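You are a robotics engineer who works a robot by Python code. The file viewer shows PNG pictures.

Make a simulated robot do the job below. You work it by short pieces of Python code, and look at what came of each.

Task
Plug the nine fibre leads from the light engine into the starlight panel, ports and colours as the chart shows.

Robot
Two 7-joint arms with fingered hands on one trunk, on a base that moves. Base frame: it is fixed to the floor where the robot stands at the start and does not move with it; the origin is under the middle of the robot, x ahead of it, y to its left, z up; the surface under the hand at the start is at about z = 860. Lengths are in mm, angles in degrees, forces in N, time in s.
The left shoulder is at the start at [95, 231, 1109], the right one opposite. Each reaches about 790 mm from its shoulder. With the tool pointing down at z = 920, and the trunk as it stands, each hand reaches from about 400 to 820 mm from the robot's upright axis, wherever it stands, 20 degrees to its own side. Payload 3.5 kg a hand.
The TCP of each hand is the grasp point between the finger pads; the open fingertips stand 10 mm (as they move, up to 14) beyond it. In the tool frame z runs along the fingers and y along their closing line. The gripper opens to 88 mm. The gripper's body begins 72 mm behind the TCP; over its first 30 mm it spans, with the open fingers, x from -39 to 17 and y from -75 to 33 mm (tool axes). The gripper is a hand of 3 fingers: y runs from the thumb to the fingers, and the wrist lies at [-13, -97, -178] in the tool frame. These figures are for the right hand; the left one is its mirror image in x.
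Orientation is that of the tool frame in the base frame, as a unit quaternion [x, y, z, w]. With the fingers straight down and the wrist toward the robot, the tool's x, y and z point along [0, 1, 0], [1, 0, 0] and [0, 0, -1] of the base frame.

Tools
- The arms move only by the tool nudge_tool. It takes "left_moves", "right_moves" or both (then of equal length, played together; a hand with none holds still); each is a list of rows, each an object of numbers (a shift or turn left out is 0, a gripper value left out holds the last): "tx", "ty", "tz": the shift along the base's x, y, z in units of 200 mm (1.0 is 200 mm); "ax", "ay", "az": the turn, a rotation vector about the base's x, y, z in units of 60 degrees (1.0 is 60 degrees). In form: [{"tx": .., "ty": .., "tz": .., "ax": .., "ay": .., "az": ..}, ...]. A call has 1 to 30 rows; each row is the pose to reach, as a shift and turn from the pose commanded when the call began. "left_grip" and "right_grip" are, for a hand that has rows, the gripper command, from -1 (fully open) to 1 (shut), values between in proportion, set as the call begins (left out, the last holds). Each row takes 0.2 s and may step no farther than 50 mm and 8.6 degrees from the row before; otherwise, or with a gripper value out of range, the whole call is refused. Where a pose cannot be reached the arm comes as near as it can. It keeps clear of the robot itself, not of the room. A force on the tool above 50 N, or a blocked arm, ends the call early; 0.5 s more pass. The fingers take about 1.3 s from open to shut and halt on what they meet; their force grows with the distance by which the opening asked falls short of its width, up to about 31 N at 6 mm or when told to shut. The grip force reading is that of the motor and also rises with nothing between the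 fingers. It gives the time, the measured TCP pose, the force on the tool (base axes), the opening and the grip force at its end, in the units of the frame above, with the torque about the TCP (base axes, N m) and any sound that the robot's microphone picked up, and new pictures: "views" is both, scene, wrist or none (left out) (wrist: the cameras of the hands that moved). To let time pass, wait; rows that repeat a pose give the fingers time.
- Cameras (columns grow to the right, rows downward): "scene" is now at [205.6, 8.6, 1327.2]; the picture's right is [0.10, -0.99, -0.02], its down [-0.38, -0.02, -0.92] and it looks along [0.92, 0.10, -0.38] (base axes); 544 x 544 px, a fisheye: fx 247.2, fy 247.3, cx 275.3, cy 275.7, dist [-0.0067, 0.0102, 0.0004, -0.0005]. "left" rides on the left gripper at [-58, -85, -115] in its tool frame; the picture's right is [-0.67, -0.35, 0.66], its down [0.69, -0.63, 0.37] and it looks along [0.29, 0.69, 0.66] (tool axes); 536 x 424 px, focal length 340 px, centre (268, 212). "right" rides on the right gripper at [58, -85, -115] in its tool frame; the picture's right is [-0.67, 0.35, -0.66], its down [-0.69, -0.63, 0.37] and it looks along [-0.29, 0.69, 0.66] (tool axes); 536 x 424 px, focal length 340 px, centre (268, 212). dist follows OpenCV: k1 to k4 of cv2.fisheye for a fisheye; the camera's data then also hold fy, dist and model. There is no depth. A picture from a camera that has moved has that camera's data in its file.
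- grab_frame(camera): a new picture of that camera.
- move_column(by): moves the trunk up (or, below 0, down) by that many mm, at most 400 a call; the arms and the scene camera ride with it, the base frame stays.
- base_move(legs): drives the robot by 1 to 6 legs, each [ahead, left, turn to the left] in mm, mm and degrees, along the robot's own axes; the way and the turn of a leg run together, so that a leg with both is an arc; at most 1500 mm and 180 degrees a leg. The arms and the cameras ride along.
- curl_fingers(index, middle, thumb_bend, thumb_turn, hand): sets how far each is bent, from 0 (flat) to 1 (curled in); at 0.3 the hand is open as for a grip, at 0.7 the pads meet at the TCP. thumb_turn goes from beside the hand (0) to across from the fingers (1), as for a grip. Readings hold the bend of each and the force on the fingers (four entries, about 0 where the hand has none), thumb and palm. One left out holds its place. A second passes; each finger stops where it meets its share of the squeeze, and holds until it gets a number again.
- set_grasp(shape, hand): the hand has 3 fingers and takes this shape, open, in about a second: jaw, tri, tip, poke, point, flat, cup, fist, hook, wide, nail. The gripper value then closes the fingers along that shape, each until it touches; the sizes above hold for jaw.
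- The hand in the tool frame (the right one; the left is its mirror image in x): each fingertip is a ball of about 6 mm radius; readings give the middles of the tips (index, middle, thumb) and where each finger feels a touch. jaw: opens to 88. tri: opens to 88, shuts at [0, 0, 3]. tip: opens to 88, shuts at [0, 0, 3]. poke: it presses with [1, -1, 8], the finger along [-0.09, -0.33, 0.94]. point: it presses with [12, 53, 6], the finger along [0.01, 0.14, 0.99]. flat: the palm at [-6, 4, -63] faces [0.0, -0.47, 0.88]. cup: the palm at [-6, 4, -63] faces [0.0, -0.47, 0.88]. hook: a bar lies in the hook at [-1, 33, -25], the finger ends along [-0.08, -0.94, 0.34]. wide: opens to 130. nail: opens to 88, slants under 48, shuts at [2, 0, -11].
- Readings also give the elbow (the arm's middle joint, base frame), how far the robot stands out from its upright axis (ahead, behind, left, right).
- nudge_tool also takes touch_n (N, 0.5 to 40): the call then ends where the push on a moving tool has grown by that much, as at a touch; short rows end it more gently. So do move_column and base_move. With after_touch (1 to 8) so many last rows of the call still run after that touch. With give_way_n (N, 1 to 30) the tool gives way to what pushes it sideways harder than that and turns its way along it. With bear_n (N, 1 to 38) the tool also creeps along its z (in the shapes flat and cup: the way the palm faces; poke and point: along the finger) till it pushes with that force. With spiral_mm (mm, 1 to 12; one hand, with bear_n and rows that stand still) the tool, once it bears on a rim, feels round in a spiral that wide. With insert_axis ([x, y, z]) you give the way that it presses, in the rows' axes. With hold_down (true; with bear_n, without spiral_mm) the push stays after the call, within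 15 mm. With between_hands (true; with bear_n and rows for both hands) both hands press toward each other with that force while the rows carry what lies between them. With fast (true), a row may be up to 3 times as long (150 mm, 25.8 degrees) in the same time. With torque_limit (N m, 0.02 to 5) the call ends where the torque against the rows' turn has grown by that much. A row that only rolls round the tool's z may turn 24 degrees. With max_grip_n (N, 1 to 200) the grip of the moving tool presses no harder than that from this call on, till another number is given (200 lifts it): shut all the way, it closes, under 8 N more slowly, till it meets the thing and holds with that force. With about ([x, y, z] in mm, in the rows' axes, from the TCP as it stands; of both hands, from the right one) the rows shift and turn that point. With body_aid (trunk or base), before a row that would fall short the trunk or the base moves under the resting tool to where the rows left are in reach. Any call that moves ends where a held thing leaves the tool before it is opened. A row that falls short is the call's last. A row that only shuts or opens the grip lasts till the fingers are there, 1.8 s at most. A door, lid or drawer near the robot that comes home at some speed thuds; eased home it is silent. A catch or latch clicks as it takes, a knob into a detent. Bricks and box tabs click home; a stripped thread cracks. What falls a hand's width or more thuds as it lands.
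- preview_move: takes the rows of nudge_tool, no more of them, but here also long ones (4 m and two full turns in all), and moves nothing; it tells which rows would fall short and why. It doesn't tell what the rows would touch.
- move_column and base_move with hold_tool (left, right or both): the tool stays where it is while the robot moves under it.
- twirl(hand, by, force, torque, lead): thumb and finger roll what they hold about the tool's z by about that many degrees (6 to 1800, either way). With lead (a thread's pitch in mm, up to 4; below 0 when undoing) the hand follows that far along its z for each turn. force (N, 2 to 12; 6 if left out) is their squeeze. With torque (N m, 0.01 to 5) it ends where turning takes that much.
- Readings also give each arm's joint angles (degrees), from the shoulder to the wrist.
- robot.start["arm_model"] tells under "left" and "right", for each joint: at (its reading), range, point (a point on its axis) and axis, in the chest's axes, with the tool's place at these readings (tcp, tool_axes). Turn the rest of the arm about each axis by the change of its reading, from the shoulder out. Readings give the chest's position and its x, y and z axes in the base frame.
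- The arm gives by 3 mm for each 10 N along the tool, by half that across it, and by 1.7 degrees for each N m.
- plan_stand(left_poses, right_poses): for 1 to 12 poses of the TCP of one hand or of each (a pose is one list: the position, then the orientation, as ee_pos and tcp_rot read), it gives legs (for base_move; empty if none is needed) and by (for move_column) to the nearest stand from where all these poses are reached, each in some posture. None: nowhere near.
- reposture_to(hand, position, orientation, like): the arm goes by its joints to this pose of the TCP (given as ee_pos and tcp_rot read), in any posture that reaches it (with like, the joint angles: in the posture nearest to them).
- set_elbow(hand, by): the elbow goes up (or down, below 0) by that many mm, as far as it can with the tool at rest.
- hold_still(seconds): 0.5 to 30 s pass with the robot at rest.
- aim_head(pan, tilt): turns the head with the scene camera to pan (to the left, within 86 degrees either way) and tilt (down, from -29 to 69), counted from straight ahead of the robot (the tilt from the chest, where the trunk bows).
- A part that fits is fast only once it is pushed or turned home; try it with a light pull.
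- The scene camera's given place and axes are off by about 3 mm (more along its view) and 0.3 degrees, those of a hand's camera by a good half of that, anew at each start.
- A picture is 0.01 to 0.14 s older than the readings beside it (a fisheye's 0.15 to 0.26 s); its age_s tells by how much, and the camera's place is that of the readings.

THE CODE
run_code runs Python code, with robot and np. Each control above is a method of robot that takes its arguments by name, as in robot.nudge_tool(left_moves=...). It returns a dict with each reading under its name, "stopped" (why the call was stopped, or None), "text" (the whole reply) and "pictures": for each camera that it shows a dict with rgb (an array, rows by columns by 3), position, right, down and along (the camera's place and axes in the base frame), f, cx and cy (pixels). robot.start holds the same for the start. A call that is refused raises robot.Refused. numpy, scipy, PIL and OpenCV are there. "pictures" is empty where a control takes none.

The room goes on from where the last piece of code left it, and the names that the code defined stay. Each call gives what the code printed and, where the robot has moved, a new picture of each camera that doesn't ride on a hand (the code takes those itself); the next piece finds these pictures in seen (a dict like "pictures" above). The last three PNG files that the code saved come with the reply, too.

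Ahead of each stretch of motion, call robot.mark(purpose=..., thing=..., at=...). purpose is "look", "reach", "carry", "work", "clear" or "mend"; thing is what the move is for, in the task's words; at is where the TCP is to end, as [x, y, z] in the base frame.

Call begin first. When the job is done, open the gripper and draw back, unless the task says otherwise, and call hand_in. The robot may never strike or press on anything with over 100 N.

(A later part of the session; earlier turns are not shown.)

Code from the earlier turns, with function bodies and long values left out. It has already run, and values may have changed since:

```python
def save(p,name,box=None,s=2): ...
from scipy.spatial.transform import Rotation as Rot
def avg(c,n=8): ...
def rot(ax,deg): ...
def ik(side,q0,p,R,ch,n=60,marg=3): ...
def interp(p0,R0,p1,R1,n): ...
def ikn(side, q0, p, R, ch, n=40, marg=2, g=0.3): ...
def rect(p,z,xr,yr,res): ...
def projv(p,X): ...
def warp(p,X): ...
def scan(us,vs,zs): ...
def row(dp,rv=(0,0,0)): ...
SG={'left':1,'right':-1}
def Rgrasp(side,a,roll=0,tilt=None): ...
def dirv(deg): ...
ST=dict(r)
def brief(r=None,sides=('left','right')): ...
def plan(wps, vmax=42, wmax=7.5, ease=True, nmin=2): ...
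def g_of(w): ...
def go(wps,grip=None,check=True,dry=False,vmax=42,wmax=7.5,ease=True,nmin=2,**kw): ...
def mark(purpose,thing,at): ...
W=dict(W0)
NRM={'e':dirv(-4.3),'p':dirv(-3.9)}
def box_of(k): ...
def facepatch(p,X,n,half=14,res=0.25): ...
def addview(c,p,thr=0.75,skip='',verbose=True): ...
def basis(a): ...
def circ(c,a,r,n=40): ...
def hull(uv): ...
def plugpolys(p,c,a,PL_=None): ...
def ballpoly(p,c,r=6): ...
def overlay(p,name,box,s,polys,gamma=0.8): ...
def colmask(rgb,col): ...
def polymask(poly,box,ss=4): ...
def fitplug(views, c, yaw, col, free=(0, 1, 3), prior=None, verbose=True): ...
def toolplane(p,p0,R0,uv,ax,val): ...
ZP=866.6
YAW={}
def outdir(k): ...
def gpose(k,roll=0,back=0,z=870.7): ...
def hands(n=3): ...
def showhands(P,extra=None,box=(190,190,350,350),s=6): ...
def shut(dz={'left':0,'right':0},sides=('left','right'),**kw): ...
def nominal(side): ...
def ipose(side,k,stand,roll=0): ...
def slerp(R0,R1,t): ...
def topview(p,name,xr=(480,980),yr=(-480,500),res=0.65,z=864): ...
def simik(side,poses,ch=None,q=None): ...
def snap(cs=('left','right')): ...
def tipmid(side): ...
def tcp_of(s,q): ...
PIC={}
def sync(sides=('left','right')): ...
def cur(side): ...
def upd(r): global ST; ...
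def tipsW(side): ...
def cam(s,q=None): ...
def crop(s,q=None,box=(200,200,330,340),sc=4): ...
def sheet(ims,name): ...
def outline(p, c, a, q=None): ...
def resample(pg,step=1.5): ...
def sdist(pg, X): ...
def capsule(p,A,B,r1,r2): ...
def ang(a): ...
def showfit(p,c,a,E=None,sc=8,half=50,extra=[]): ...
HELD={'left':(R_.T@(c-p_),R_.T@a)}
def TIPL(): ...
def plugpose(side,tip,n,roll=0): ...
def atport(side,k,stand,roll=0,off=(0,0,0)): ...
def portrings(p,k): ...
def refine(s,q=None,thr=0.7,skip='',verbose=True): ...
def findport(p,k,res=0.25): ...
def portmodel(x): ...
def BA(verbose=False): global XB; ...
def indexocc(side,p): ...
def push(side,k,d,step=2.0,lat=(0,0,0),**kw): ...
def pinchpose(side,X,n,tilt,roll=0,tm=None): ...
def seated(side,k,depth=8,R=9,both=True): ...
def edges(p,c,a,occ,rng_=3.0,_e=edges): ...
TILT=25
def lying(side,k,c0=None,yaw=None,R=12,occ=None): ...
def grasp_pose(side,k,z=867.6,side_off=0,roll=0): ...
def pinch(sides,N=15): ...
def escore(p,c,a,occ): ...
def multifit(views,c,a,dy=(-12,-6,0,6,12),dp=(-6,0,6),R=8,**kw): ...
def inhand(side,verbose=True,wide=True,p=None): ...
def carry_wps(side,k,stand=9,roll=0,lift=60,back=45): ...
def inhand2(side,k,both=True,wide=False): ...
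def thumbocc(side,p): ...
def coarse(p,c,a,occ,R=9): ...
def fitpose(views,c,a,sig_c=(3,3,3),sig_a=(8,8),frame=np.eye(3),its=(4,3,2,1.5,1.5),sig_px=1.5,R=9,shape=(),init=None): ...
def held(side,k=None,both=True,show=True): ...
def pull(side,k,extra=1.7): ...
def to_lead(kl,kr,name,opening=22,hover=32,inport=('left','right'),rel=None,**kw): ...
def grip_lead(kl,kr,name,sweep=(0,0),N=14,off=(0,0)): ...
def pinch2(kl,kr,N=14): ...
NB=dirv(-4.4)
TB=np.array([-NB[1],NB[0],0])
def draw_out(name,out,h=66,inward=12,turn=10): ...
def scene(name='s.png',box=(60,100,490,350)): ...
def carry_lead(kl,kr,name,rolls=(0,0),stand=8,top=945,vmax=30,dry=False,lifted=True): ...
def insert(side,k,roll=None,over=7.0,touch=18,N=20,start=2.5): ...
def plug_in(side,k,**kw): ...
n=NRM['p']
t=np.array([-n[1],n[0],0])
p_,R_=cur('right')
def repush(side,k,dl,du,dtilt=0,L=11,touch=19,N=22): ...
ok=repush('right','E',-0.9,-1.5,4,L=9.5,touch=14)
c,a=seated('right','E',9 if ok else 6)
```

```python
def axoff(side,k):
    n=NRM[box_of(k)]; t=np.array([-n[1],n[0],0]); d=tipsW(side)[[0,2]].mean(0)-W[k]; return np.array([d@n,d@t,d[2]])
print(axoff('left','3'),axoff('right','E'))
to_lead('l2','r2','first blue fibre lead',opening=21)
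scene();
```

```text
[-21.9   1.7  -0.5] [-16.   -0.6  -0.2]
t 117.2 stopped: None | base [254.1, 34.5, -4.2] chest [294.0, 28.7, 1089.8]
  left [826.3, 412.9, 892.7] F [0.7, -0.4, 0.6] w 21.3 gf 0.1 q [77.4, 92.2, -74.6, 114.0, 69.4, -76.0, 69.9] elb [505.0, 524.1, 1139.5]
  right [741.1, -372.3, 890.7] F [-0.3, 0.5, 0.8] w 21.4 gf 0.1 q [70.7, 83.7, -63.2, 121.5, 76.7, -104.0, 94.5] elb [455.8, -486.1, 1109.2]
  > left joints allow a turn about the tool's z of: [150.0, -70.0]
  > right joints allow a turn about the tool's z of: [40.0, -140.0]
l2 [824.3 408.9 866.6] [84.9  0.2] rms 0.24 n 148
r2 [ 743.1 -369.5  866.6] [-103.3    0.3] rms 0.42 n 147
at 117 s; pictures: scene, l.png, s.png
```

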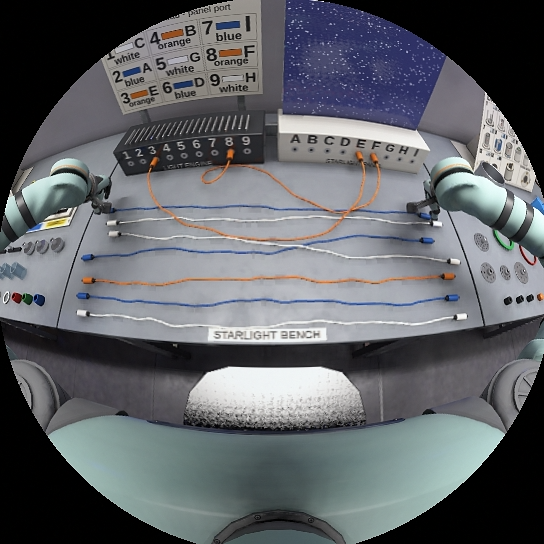

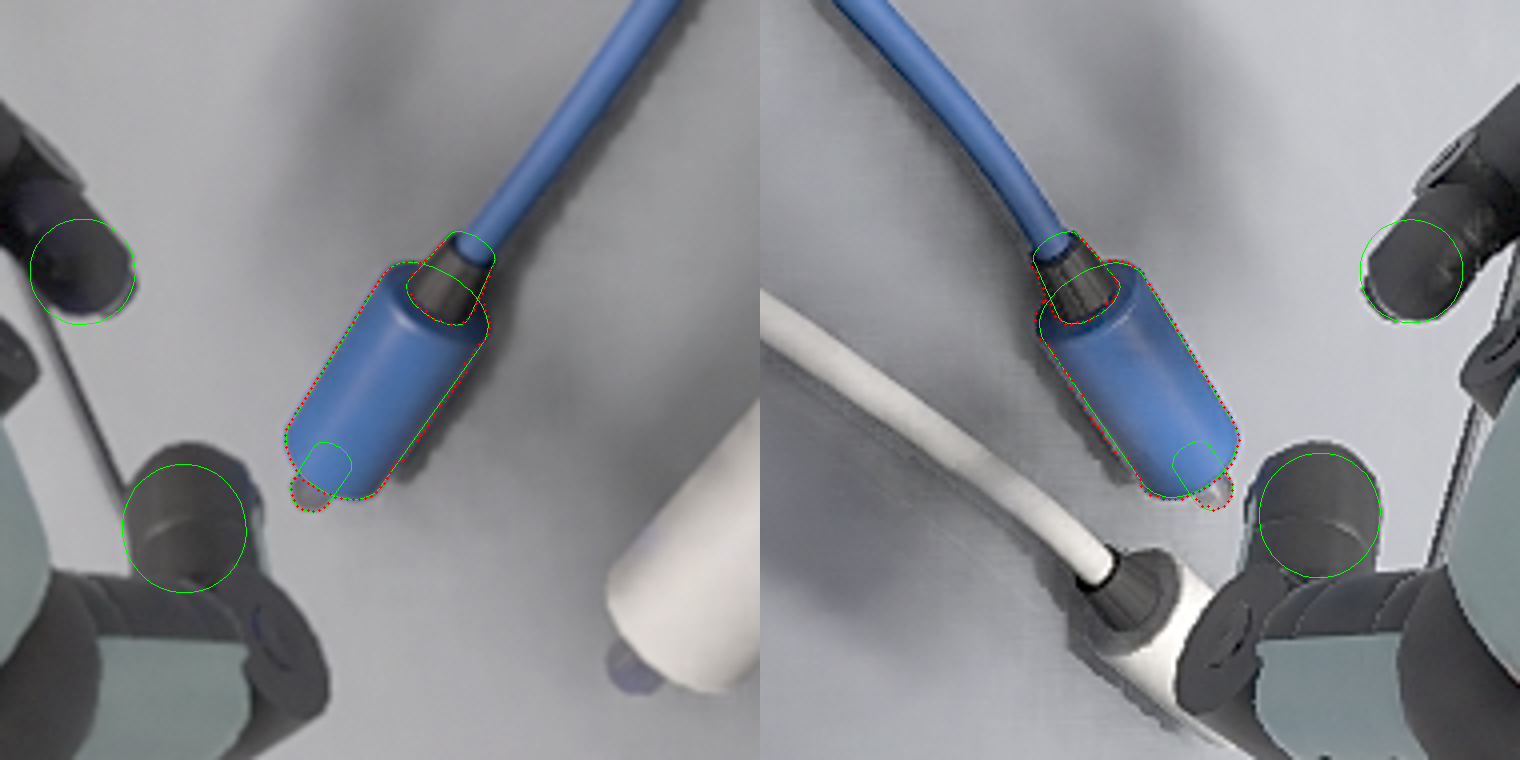

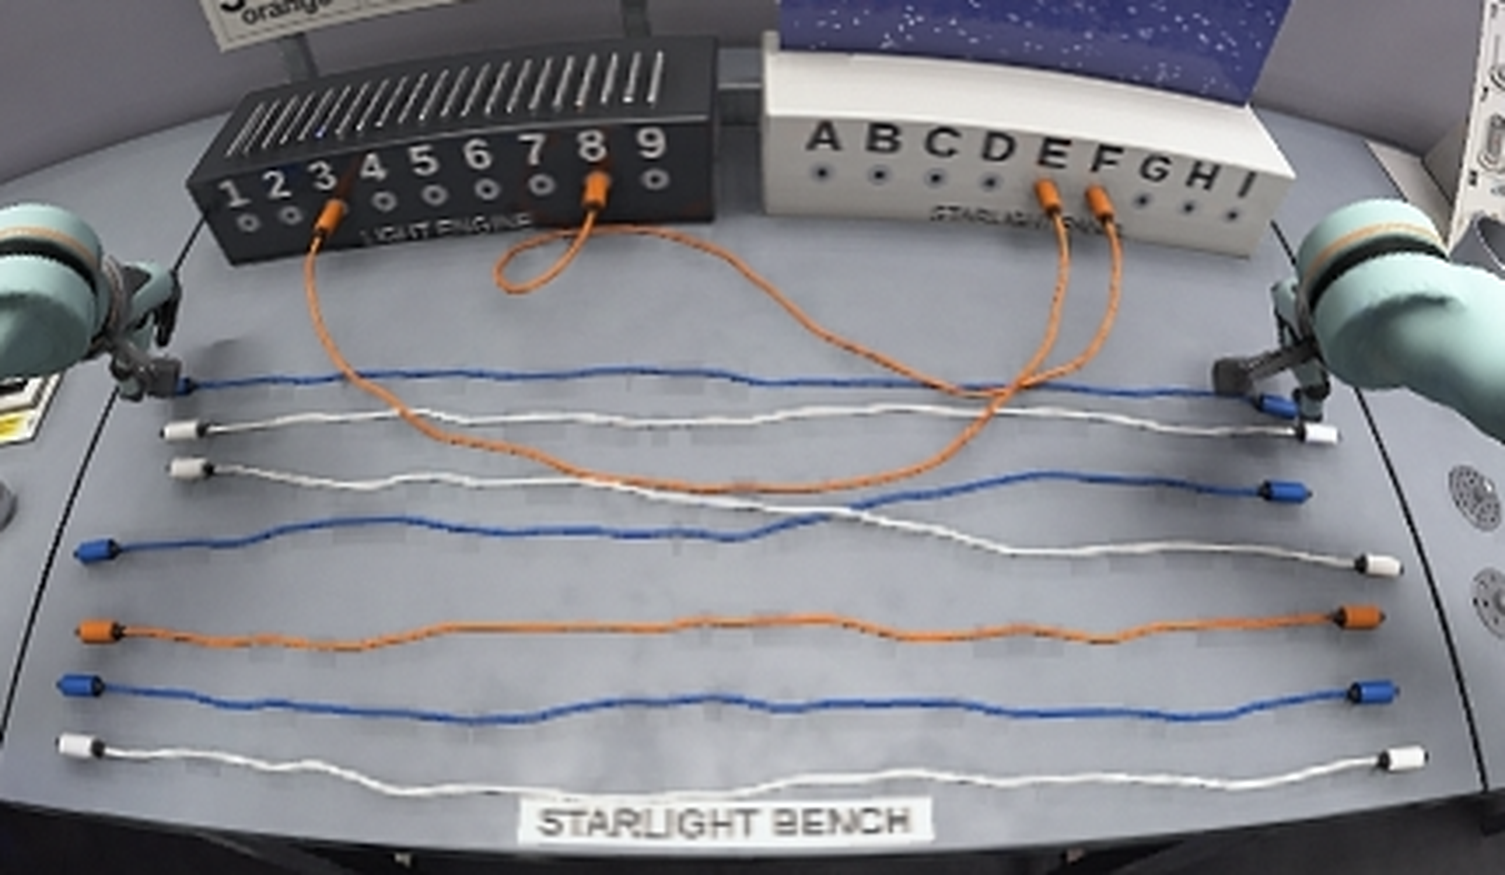

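```python
YAW['r2']=-97
grip_lead('l2','r2','first blue fibre lead',sweep=(0,24),off=(2.5,0))
def relook(side,k):
    p=cam(side); occ=thumbocc(side,p)
    c,a,E,s=multifit([(p,occ)],np.r_[W[k][:2],ZP],dirv(YAW[k]),dy=(-16,-10,-5,0,5,10,16),dp=(0,),R=10,sig_c=(5,5,.1),sig_a=(12,.5))
    W[k]=c; YAW[k]=ang(a)[0]; p_,R_=cur(side); d=c-tipsW(side)[[0,2]].mean(0); ah=R_@np.array([SG[side]*np.cos(np.radians(TILT)),0,np.sin(np.radians(TILT))])
    print(k,c,ang(a),'ahead %.1f across %.1f dyaw %.1f score %.2f'%(d@ah,d@R_[:,1],YAW[k]-ang(ah)[0],s['score'])); return showfit(p,c,a,E[0],sc=4,half=80,extra=[ballpoly(p,t) for t in tipsW(side)[[0,2]]])
sheet([relook('left','l2'),relook('right','r2')],'l.png')
```

```text
t 119.2 stopped: None | base [254.1, 34.5, -4.2] chest [294.0, 28.7, 1089.8]
  left [827.9, 410.9, 858.2] F [-0.1, -0.1, 0.9] w 21.3 gf 0.1 q [73.3, 89.9, -75.5, 112.8, 62.9, -71.9, 71.4] elb [511.0, 526.0, 1126.3]
  right [770.1, -375.5, 859.4] F [0.1, 0.1, -0.8] w 21.4 gf 0.1 q [66.9, 80.5, -62.9, 115.0, 67.7, -91.9, 82.2] elb [465.1, -482.2, 1087.0]
  > left joints allow a turn about the tool's z of: [280.0, -70.0]
  > right joints allow a turn about the tool's z of: [60.0, -160.0]
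left [842.8 403.2 869.  808.8 407.9 870. ]
right [ 788.3 -371.2  867.3  754.4 -368.2  869.6]
l2 [828.4 411.6 866.6] [85.3  0.3] ahead 6.2 across 2.1 dyaw 0.4 score 0.62
r2 [ 767.2 -369.8  866.6] [-89.7   0.4] ahead 0.7 across -4.1 dyaw 7.7 score 0.79
at 119 s; pictures: scene, l.png
```

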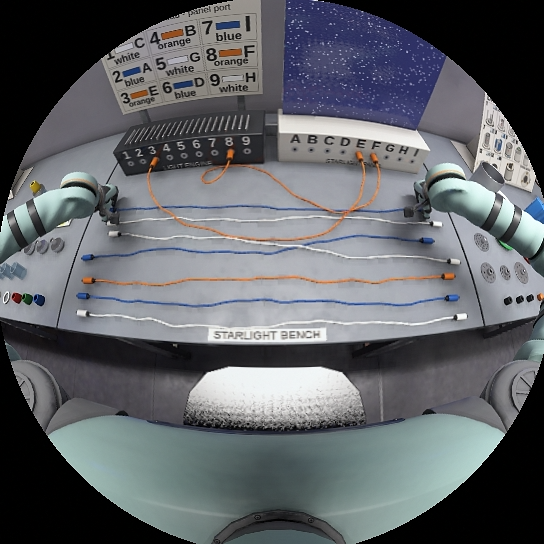

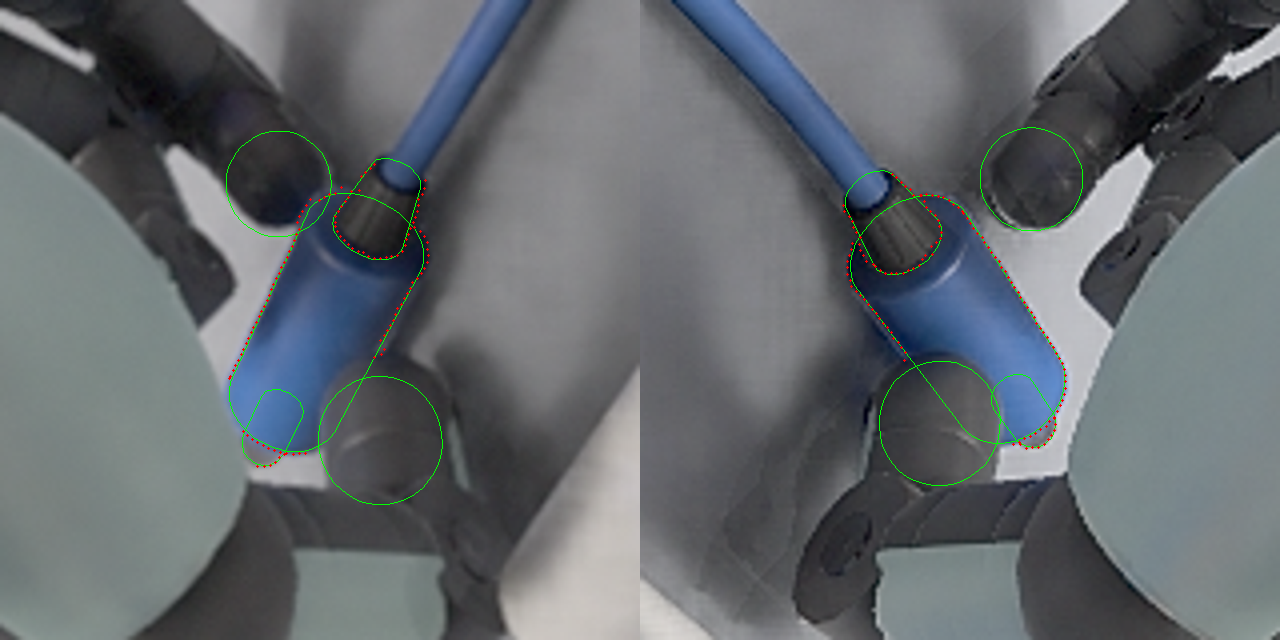

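```python
def sync(sides=('left','right')):
    for s in sides:
        q=dict(robot.grab_frame(camera=s)['pictures'][s]); d=np.array(ST[s+'_ee_pos'])-tcp_of(s,q)[0]
        if np.linalg.norm(d)<6: q['position']=q['position']+0.45*d
        PIC[s]=q
sync()
def square(side,k,dax,dyaw,dac=0):
    p_,R_=cur(side); piv=p_+R_@tipmid(side); Rz=rot([0,0,1],dyaw); a=dirv(YAW[k])
    return (piv+Rz@(p_-piv)+a*dax+dac*R_[:,1]*[1,1,0],Rz@R_)
go({'right':[square('right','r2',-3.0,7,-1)]},vmax=5,wmax=5,check=False)
pinch2('l2','r2')
```

```text
t 122.4 stopped: None | base [254.1, 34.5, -4.2] chest [292.3, 30.1, 1090.6]
  left [827.9, 411.0, 858.2] F [0.7, 1.7, 3.7] w 9.2 gf 14.1 q [73.2, 89.8, -75.4, 112.7, 62.8, -71.9, 71.5] elb [511.0, 526.0, 1126.3]
  right [770.2, -372.2, 861.2] F [0.0, -0.1, 2.1] w 9.0 gf 14.0 q [65.5, 82.5, -62.2, 116.2, 65.2, -84.6, 74.0] elb [454.9, -486.6, 1087.3]
  > left_mean force: [0.13, 0.98, 3.67]
  > left_touch: [[-3.8, 6.5, -8.5], -, [-2.0, -8.6, -11.5]]
  > right_mean force: [0.16, 0.07, 2.58]
  > right_touch: [[0.3, 4.2, -7.2], -, [0.3, -9.2, -6.3]]
  > left joints allow a turn about the tool's z of: [280.0, -70.0]
  > right joints allow a turn about the tool's z of: [60.0, -280.0]
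left [836.  402.4 867.9 815.4 405.6 869.4] [[-3.5, 9.1, -11.2], [6.6, -2.6, -49.0], [-1.6, -11.7, -12.0]]
left in hand: yaw 3.2 (tips 3.8) tilt 24.2 ahead 4.5 below 0.4 rms 0.28 score [60.]
right [ 778.5 -365.3  868.9  756.4 -365.6  871.3] [[3.1, 9.1, -10.5], [-7.0, -2.0, -48.9], [1.7, -13.0, -12.3]]
right in hand: yaw -0.1 (tips 1.3) tilt 24.0 ahead 3.1 below 1.3 rms 0.33 score [80.]
at 122 s; pictures: scene, l.png, r.png
```

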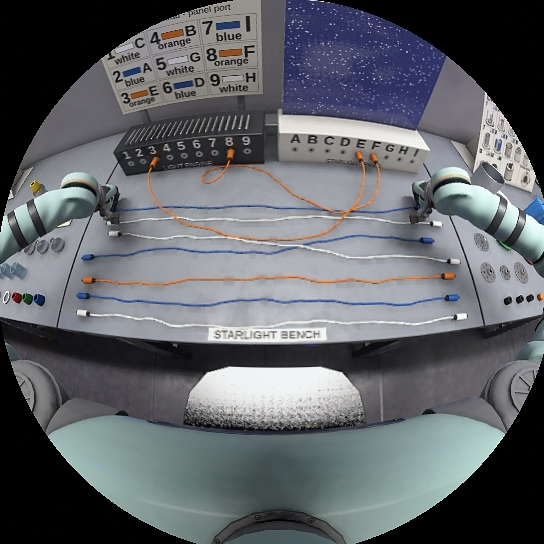

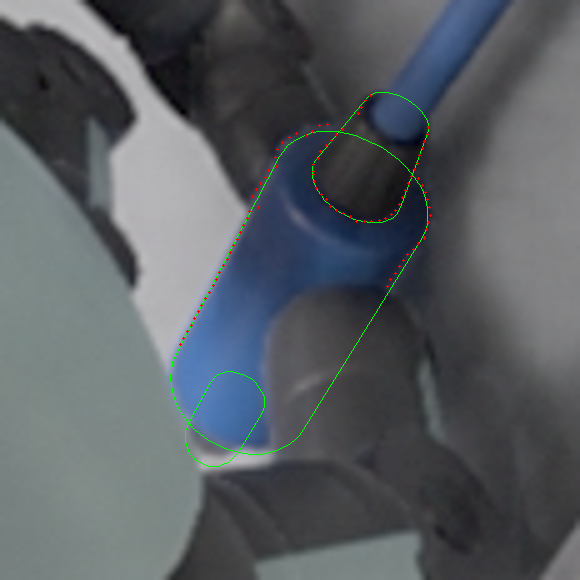

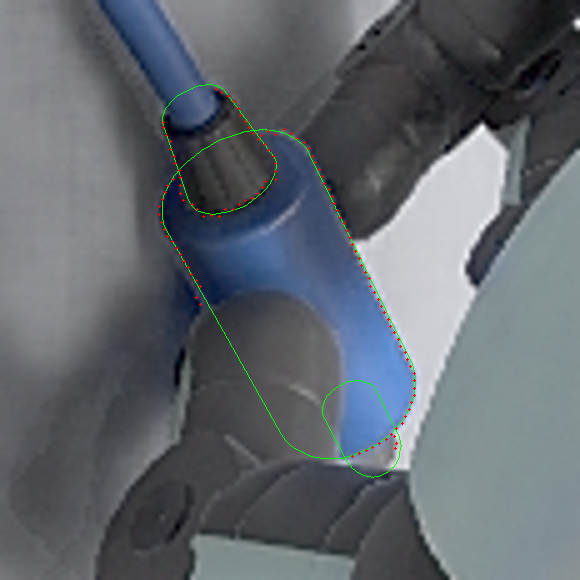

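```python
mark('mend','first blue fibre lead',cur('right')[0]-[0,0,2])
upd(robot.nudge_tool(right_moves=[row([0,0,0]),row([0,0,-1]),row([0,0,-2.5])],right_grip=g_of(19))); brief(sides=['right'])
def setdown(sides=('left','right'),rows=2):
    upd(robot.nudge_tool(**{s+'_moves':[row([0,0,0])]*rows for s in sides},bear_n=3,insert_axis=[0,0,-1])); brief(sides=sides)
    for s in sides: print(s,tipsW(s)[[0,2]].ravel())
setdown(['right'])
upd(robot.nudge_tool(right_moves=[row([0,0,0])]*3,right_grip=1,max_grip_n=14,bear_n=3,insert_axis=[0,0,-1])); brief(sides=['right']); print(tipsW('right')[[0,2]].ravel())
held('right');
```

```text
t 124.1 stopped: None | base [254.1, 34.5, -4.2] chest [292.4, 29.9, 1090.6]
  right [770.9, -373.1, 858.5] F [-0.6, 0.0, 2.9] w 20.3 gf 0.0 q [65.2, 82.4, -62.2, 116.2, 64.7, -84.4, 74.2] elb [452.7, -484.7, 1090.0]
  > left_touch: [[-2.8, 4.9, -10.9], -, [-5.0, -7.8, -11.9]]
  > right_touch: [[5.3, 14.0, -4.2], -, -]
  > right joints allow a turn about the tool's z of: [60.0, -280.0]
t 124.8 stopped: None | base [254.1, 34.5, -4.2] chest [292.4, 30.0, 1090.7]
  right [770.9, -373.1, 858.3] F [0.0, -1.0, 3.2] w 20.5 gf 0.0 q [65.2, 82.3, -62.2, 116.2, 64.6, -84.4, 74.2] elb [452.7, -484.7, 1090.0]
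  > left_mean force: [-0.17, 0.51, 1.27]
  > left_touch: [[-3.2, 5.3, -10.6], -, [-4.0, -7.9, -12.4]]
  > right_mean force: [-0.09, -0.55, 1.76]
  > right_touch: [[4.6, 12.7, -5.4], -, -]
  > right joints allow a turn about the tool's z of: [60.0, -280.0]
right [ 786.3 -366.9  867.4  753.6 -366.   868.5]
t 126.5 stopped: None | base [254.1, 34.5, -4.2] chest [292.2, 30.1, 1090.7]
  right [771.1, -373.4, 858.0] F [0.2, -1.3, 5.1] w 10.4 gf 14.0 q [65.1, 82.3, -62.2, 116.1, 64.5, -84.2, 74.1] elb [452.5, -487.9, 1085.4]
  > left_mean force: [0.22, -0.45, 1.48]
  > left_touch: [[-1.9, 5.3, -10.5], -, [-3.2, -8.1, -11.3]]
  > right_mean force: [0.37, -0.17, 2.51]
  > right_touch: [[2.8, 5.6, -7.8], -, [2.0, -8.1, -12.1]]
  > right joints allow a turn about the tool's z of: [60.0, -280.0]
[ 780.5 -365.8  866.7  758.6 -365.6  867.4]
right in hand: yaw 0.7 (tips -0.1) tilt 24.5 ahead 4.0 below -0.4 rms 0.38 score [73.]
at 127 s; pictures: scene, r.png
```

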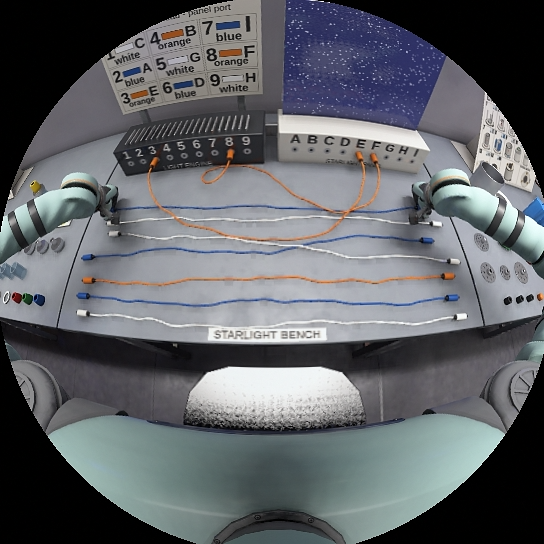

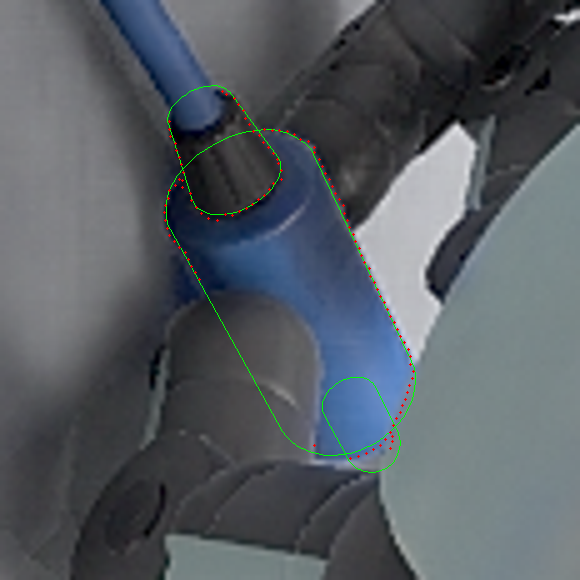

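```python
def draw_out(name,out,h=66,inward=12,turn=10,dry=False):
    wp={}
    for i,s in enumerate(SG):
        p0,R0=cur(s); inw=-SG[s]*TB; o=out[i]
        wp[s]=[(p0-NB*o*0.10+inw*1+[0,0,22],R0),(p0-NB*o*0.6+inw*inward*.35+[0,0,h*.76],rot([0,0,1],-SG[s]*turn*.42)@R0),(p0-NB*o+inw*inward+[0,0,h],rot([0,0,1],-SG[s]*turn)@R0)]
    if dry:
        for s in wp: simik(s,wp[s])
        go(wp,vmax=28,dry=True); return
    mark('carry',name,wp['left'][-1][0]); go(wp,vmax=28); brief()
draw_out('blue fibre lead 7-I',(175,145),inward=12,turn=28,dry=True)
```

```text
left [810. 412. 879.] [ 73.  93. -73. 117.  66. -74.  71.] err 0 elbow [ 497.  532. 1133.] wrist [ 708.  357. 1046.]
   left [723. 415. 908.] [ 67. 114. -70. 136.  62. -59.  62.] err 0 elbow [ 405.  546. 1190.] wrist [ 612.  383. 1074.]
   left [652. 413. 923.] [ 25. 143. -47. 141.  11. -12.  86.] err 12 elbow [ 367.  466. 1311.] wrist [ 550.  423. 1093.]
   right [ 756. -371.  879.] [ 66.  85. -61. 119.  68. -86.  75.] err 0 elbow [ 446. -489. 1102.] wrist [ 660. -306. 1046.]
   right [ 684. -362.  908.] [ 60. 103. -57. 137.  67. -72.  66.] err 0 elbow [ 372. -502. 1156.] wrist [ 577. -318. 1074.]
   right [ 627. -350.  923.] [  9. 141. -22. 141.  32. -21.  79.] err 11 elbow [ 347. -410. 1309.] wrist [ 525. -346. 1093.]
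9 rows; PREVIEW: every row is in reach
left fingertips at the last pose, as now bent (base frame): [[656.0, 401.0, 932.0], [643.0, 401.0, 972.0], [638.0, 412.0, 933.0]]
right fingertips at the last pose, as now bent (base frame): [[632.0, -338.0, 930.0], [618.0, -340.0, 967.0], [612.0, -349.0, 931.0]]
at 127 s; pictures: scene
```

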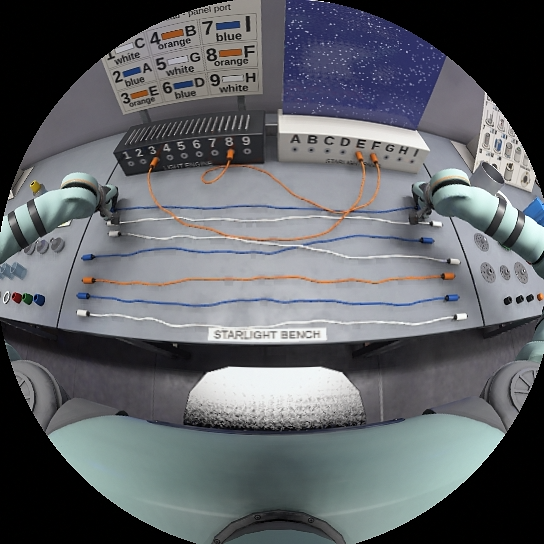

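```python
def draw_out(name,out,h=66,inward=10,turn=6,roll=28,dry=False):
    wp={}
    for i,s in enumerate(SG):
        p0,R0=cur(s); inw=-SG[s]*TB; o=out[i]; Rf=lambda f:rot([0,0,1],-SG[s]*turn*f)@rot(TB,roll*f)@R0
        wp[s]=[(p0-NB*o*0.10+inw*1+[0,0,22],Rf(.05)),(p0-NB*o*0.6+inw*inward*.35+[0,0,h*.76],Rf(.55)),(p0-NB*o+inw*inward+[0,0,h],Rf(1))]
    if dry:
        for s in wp: simik(s,wp[s])
        go(wp,vmax=28,dry=True); return
    mark('carry',name,wp['left'][-1][0]); go(wp,vmax=28,wmax=6); brief()
draw_out('blue fibre lead 7-I',(175,140),roll=36,dry=True)
```

```text
left [810. 412. 879.] [ 73.  92. -73. 116.  69. -75.  69.] err 0 elbow [ 500.  531. 1133.] wrist [ 713.  357. 1049.]
   left [723. 416. 908.] [ 78. 101. -71. 124.  95. -89.  59.] err 0 elbow [ 466.  539. 1163.] wrist [ 680.  359. 1097.]
   left [653. 415. 923.] [  80.  104.  -71.  129.  116. -105.   58.] err 0 elbow [ 453.  541. 1173.] wrist [ 660.  350. 1116.]
   right [ 757. -371.  879.] [ 67.  85. -62. 118.  71. -87.  73.] err 0 elbow [ 449. -488. 1102.] wrist [ 666. -307. 1049.]
   right [ 687. -363.  908.] [ 74.  90. -62. 123.  98. -99.  66.] err 0 elbow [ 434. -491. 1135.] wrist [ 650. -305. 1099.]
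   right [ 632. -352.  923.] [  82.   91.  -68.  124.  120. -113.   66.] err 0 elbow [ 436. -487. 1151.] wrist [ 647. -295. 1117.]
9 rows; PREVIEW: every row is in reach
left fingertips at the last pose, as now bent (base frame): [[664.0, 405.0, 925.0], [676.0, 395.0, 964.0], [647.0, 408.0, 938.0]]
right fingertips at the last pose, as now bent (base frame): [[644.0, -343.0, 923.0], [655.0, -339.0, 961.0], [627.0, -346.0, 937.0]]
at 127 s; pictures: scene
```

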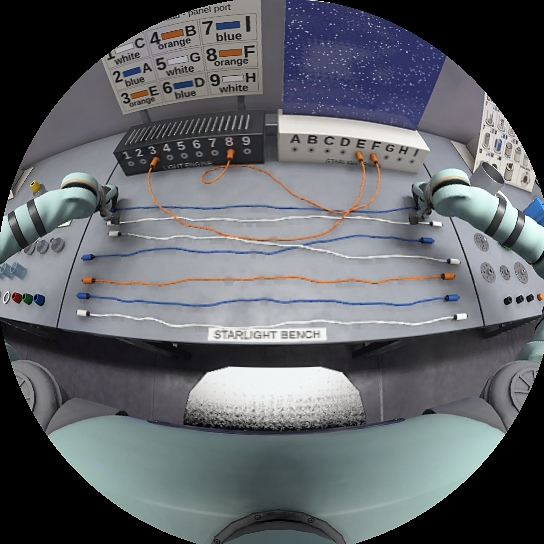

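```python
draw_out('blue fibre lead 7-I',(180,140),roll=32); held('left',show=False); held('right',show=False); scene();
```

```text
t 128.8 stopped: None | base [254.1, 34.5, -4.2] chest [292.3, 30.1, 1090.6]
  left [648.9, 415.3, 921.9] F [0.7, -0.1, 0.1] w 8.6 gf 14.2 q [80.7, 108.7, -71.6, 133.4, 110.3, -98.0, 56.5] elb [431.0, 542.4, 1183.6]
  right [632.1, -352.5, 923.1] F [0.6, -0.6, 0.0] w 8.7 gf 5.7 q [78.2, 93.4, -62.7, 127.7, 116.0, -110.0, 66.6] elb [424.0, -493.7, 1148.9]
  > left_touch: [[-3.1, 4.7, -11.7], -, [-3.1, -9.0, -12.1]]
  > right_touch: [[3.7, 6.1, -11.1], -, [2.5, -8.2, -11.3]]
  > left joints allow a turn about the tool's z of: [80.0, -60.0]
  > right joints allow a turn about the tool's z of: [90.0, -80.0]
left in hand: yaw -3.8 (tips -2.2) tilt 22.5 ahead 4.5 below -0.0 rms 0.26 score [77.]
right in hand: yaw 0.8 (tips 0.1) tilt 23.8 ahead 4.3 below -0.5 rms 0.42 score [80.]
at 129 s; pictures: scene, s.png
```

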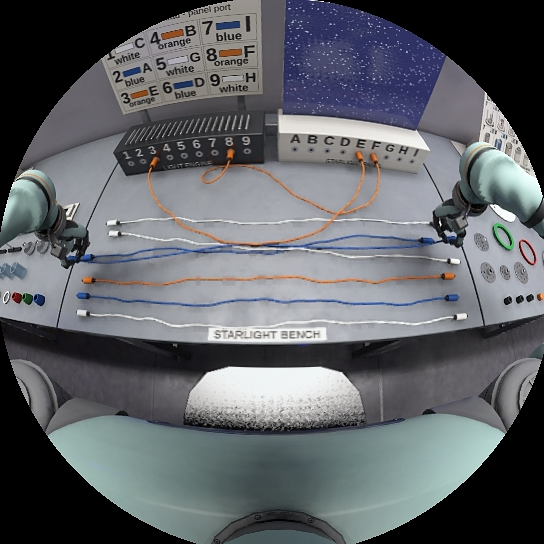

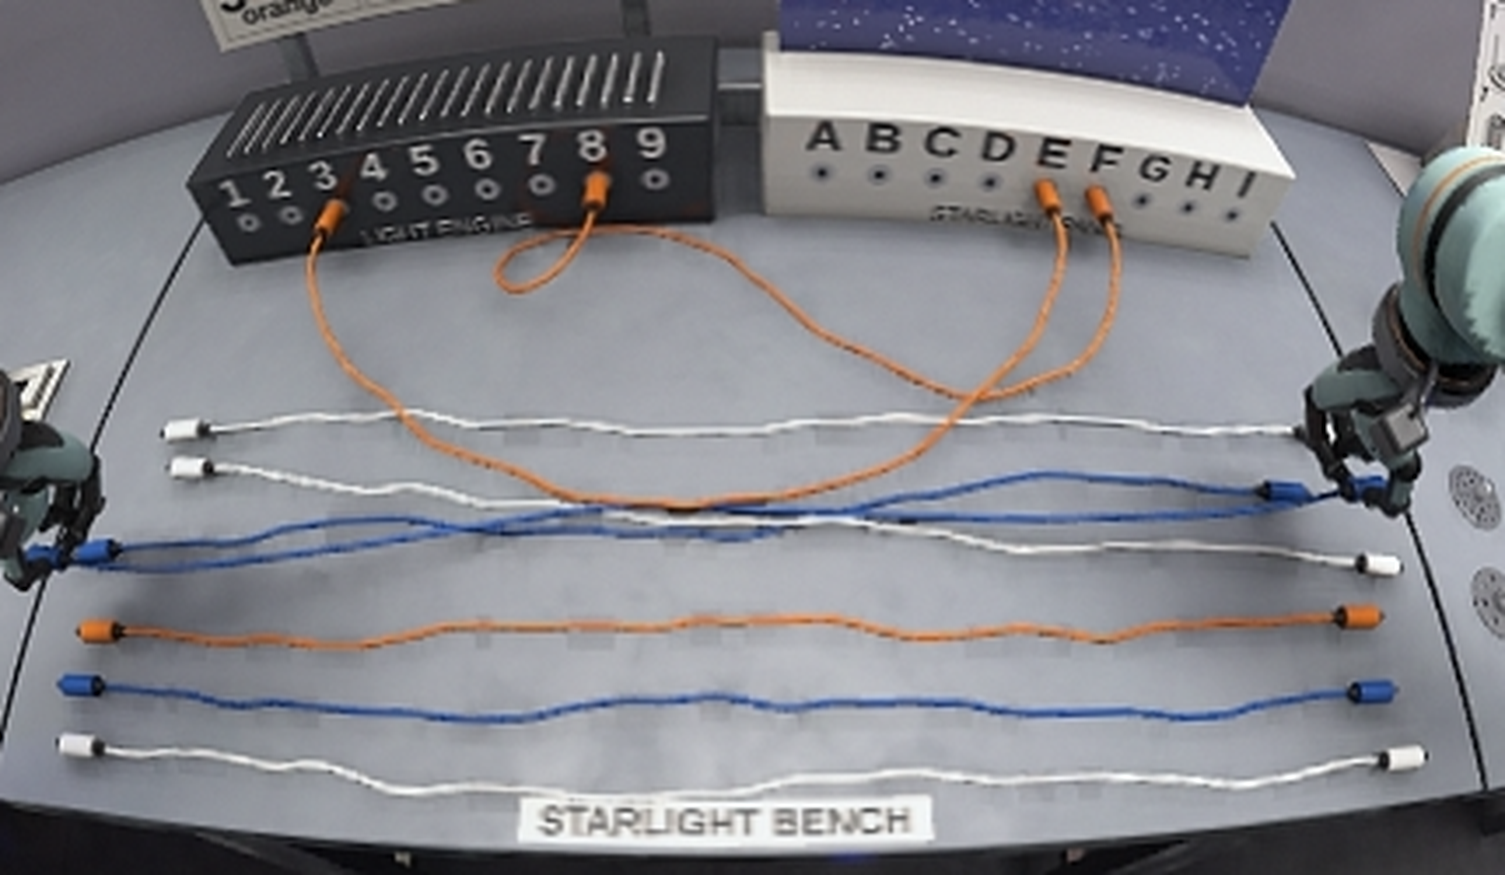

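```python
q=avg('scene',10); save(q,'s.png',(180,225,330,265),10); save(PIC['left'],'l.png'); save(PIC['right'],'r.png')
```

```text
at 129 s; pictures: s.png, l.png, r.png
```

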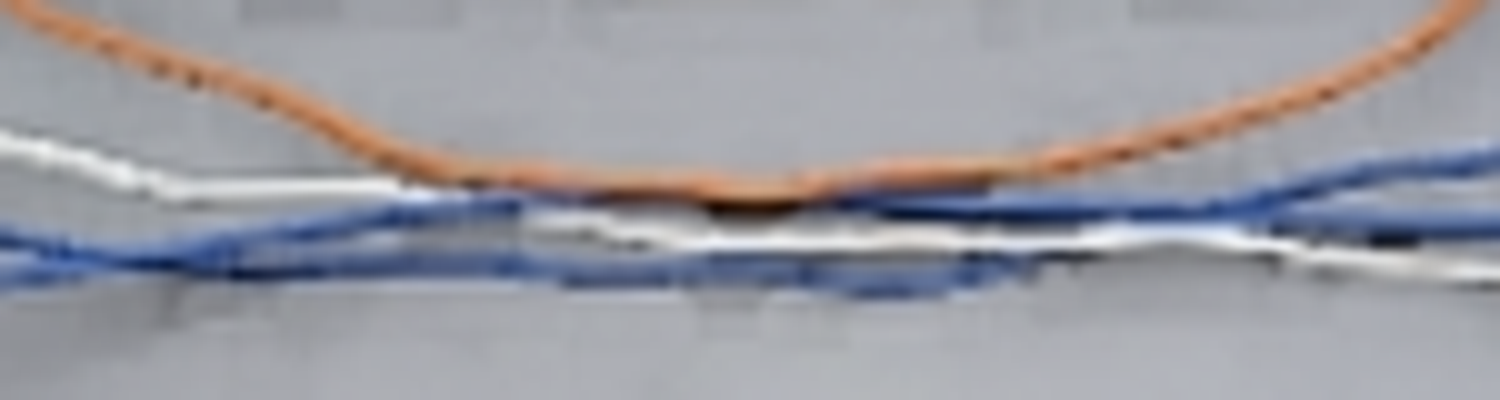

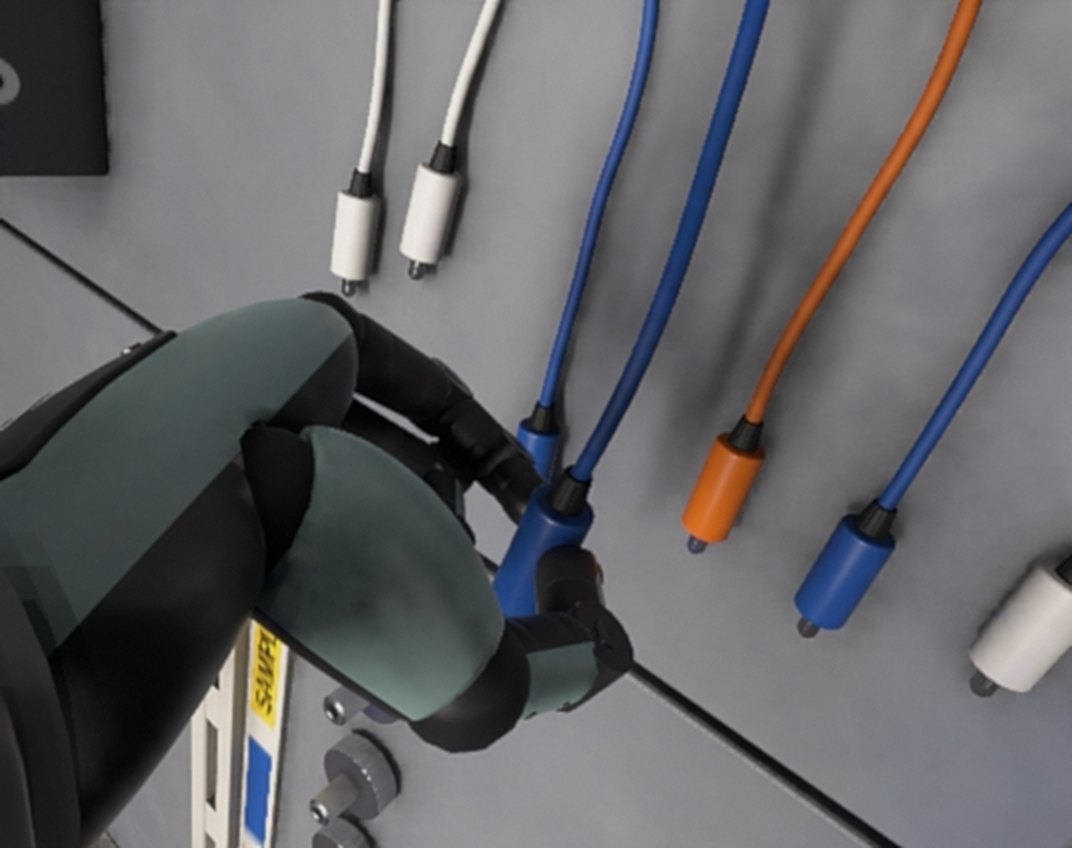

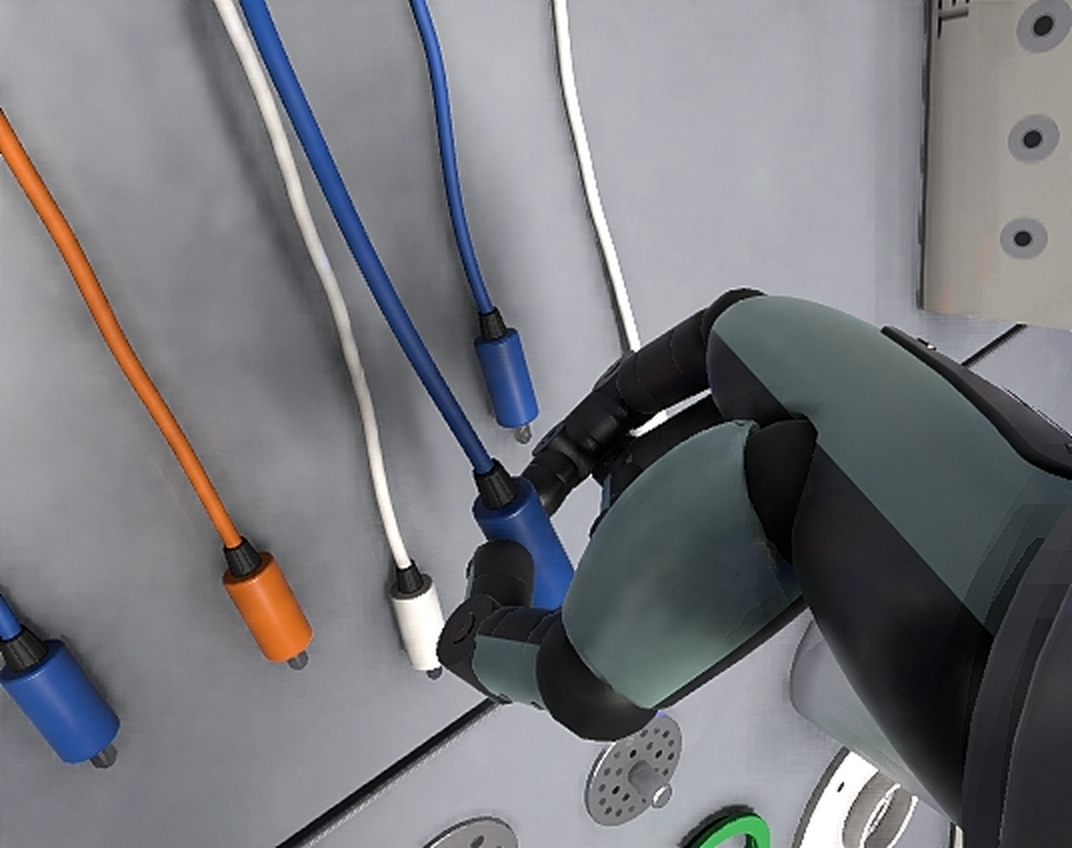

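```python
def carry_lead(kl,kr,name,rolls=(0,0),stand=8,top=955,vmax=30,dry=False,first=None):
    wp={}
    for i,(s,k) in enumerate((('left',kl),('right',kr))):
        p0,R0=cur(s); p1,R1=atport(s,k,stand,rolls[i]); inw=-SG[s]*TB; lat=(p1-p0)@inw; fw=(p1-p0)@NB
        d=p0+NB*min(fw*0.40,fw-70)+inw*(lat*0.56 if lat>80 else max(lat*0.56,12)); d[2]=top
        w=[] if first is None else [(p0+inw*first[1]+NB*first[0]+[0,0,first[2]],slerp(R0,R1,.06))]
        q=p1-NB*30-inw*np.clip(lat*0.04,0,6)+[0,0,18]
        wp[s]=w+[(d,slerp(R0,R1,.62)),(q,slerp(R0,R1,.97)),(p1,R1)]
    if dry:
        for s in wp: simik(s,wp[s])
        go(wp,vmax=vmax,wmax=6.5,dry=True); return
    mark('carry',name,wp['left'][-1][0]); go(wp,vmax=vmax,wmax=6.5); brief()
carry_lead('7','I','blue fibre lead 7-I',top=975,first=(-14,0,50))
held('left','7',both=False); held('right','I',both=False); scene();
```

```text
t 134.2 stopped: None | base [254.1, 34.5, -4.2] chest [292.8, 28.4, 1091.7]
  left [906.9, 123.9, 896.7] F [0.1, 0.9, 0.5] w 7.3 gf 13.8 q [80.5, 54.0, -59.7, 76.6, 124.0, -65.4, -52.9] elb [631.8, 403.1, 1065.1]
  right [874.8, -384.0, 894.6] F [-0.8, -0.1, 0.3] w 8.6 gf 6.5 q [69.9, 66.4, -47.4, 57.2, 142.7, -83.1, -76.3] elb [519.6, -447.1, 1059.1]
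  > left_touch: [[-4.6, 5.5, -11.0], -, [-1.5, -8.2, -11.2]]
  > right_touch: [[3.2, 5.1, -10.7], -, [1.9, -8.4, -10.7]]
  > left joints allow a turn about the tool's z of: [190.0, -30.0]
  > right joints allow a turn about the tool's z of: [50.0, -160.0]
left in hand: yaw 10.0 (tips 10.9) tilt 22.1 ahead 3.8 below -0.4 rms 0.30 score [75.] | tip-port (ax,left,up) [-7.2 -8.5  0.7] ang [-13.8   0.1] ports BCDI/
right in hand: yaw 0.4 (tips -0.2) tilt 18.7 ahead 3.9 below -1.0 rms 0.37 score [79.] | tip-port (ax,left,up) [-9.1 -1.9  1.5] ang [-0.3  5. ] ports ABC/
at 134 s; pictures: scene, l.png, r.png, s.png
```

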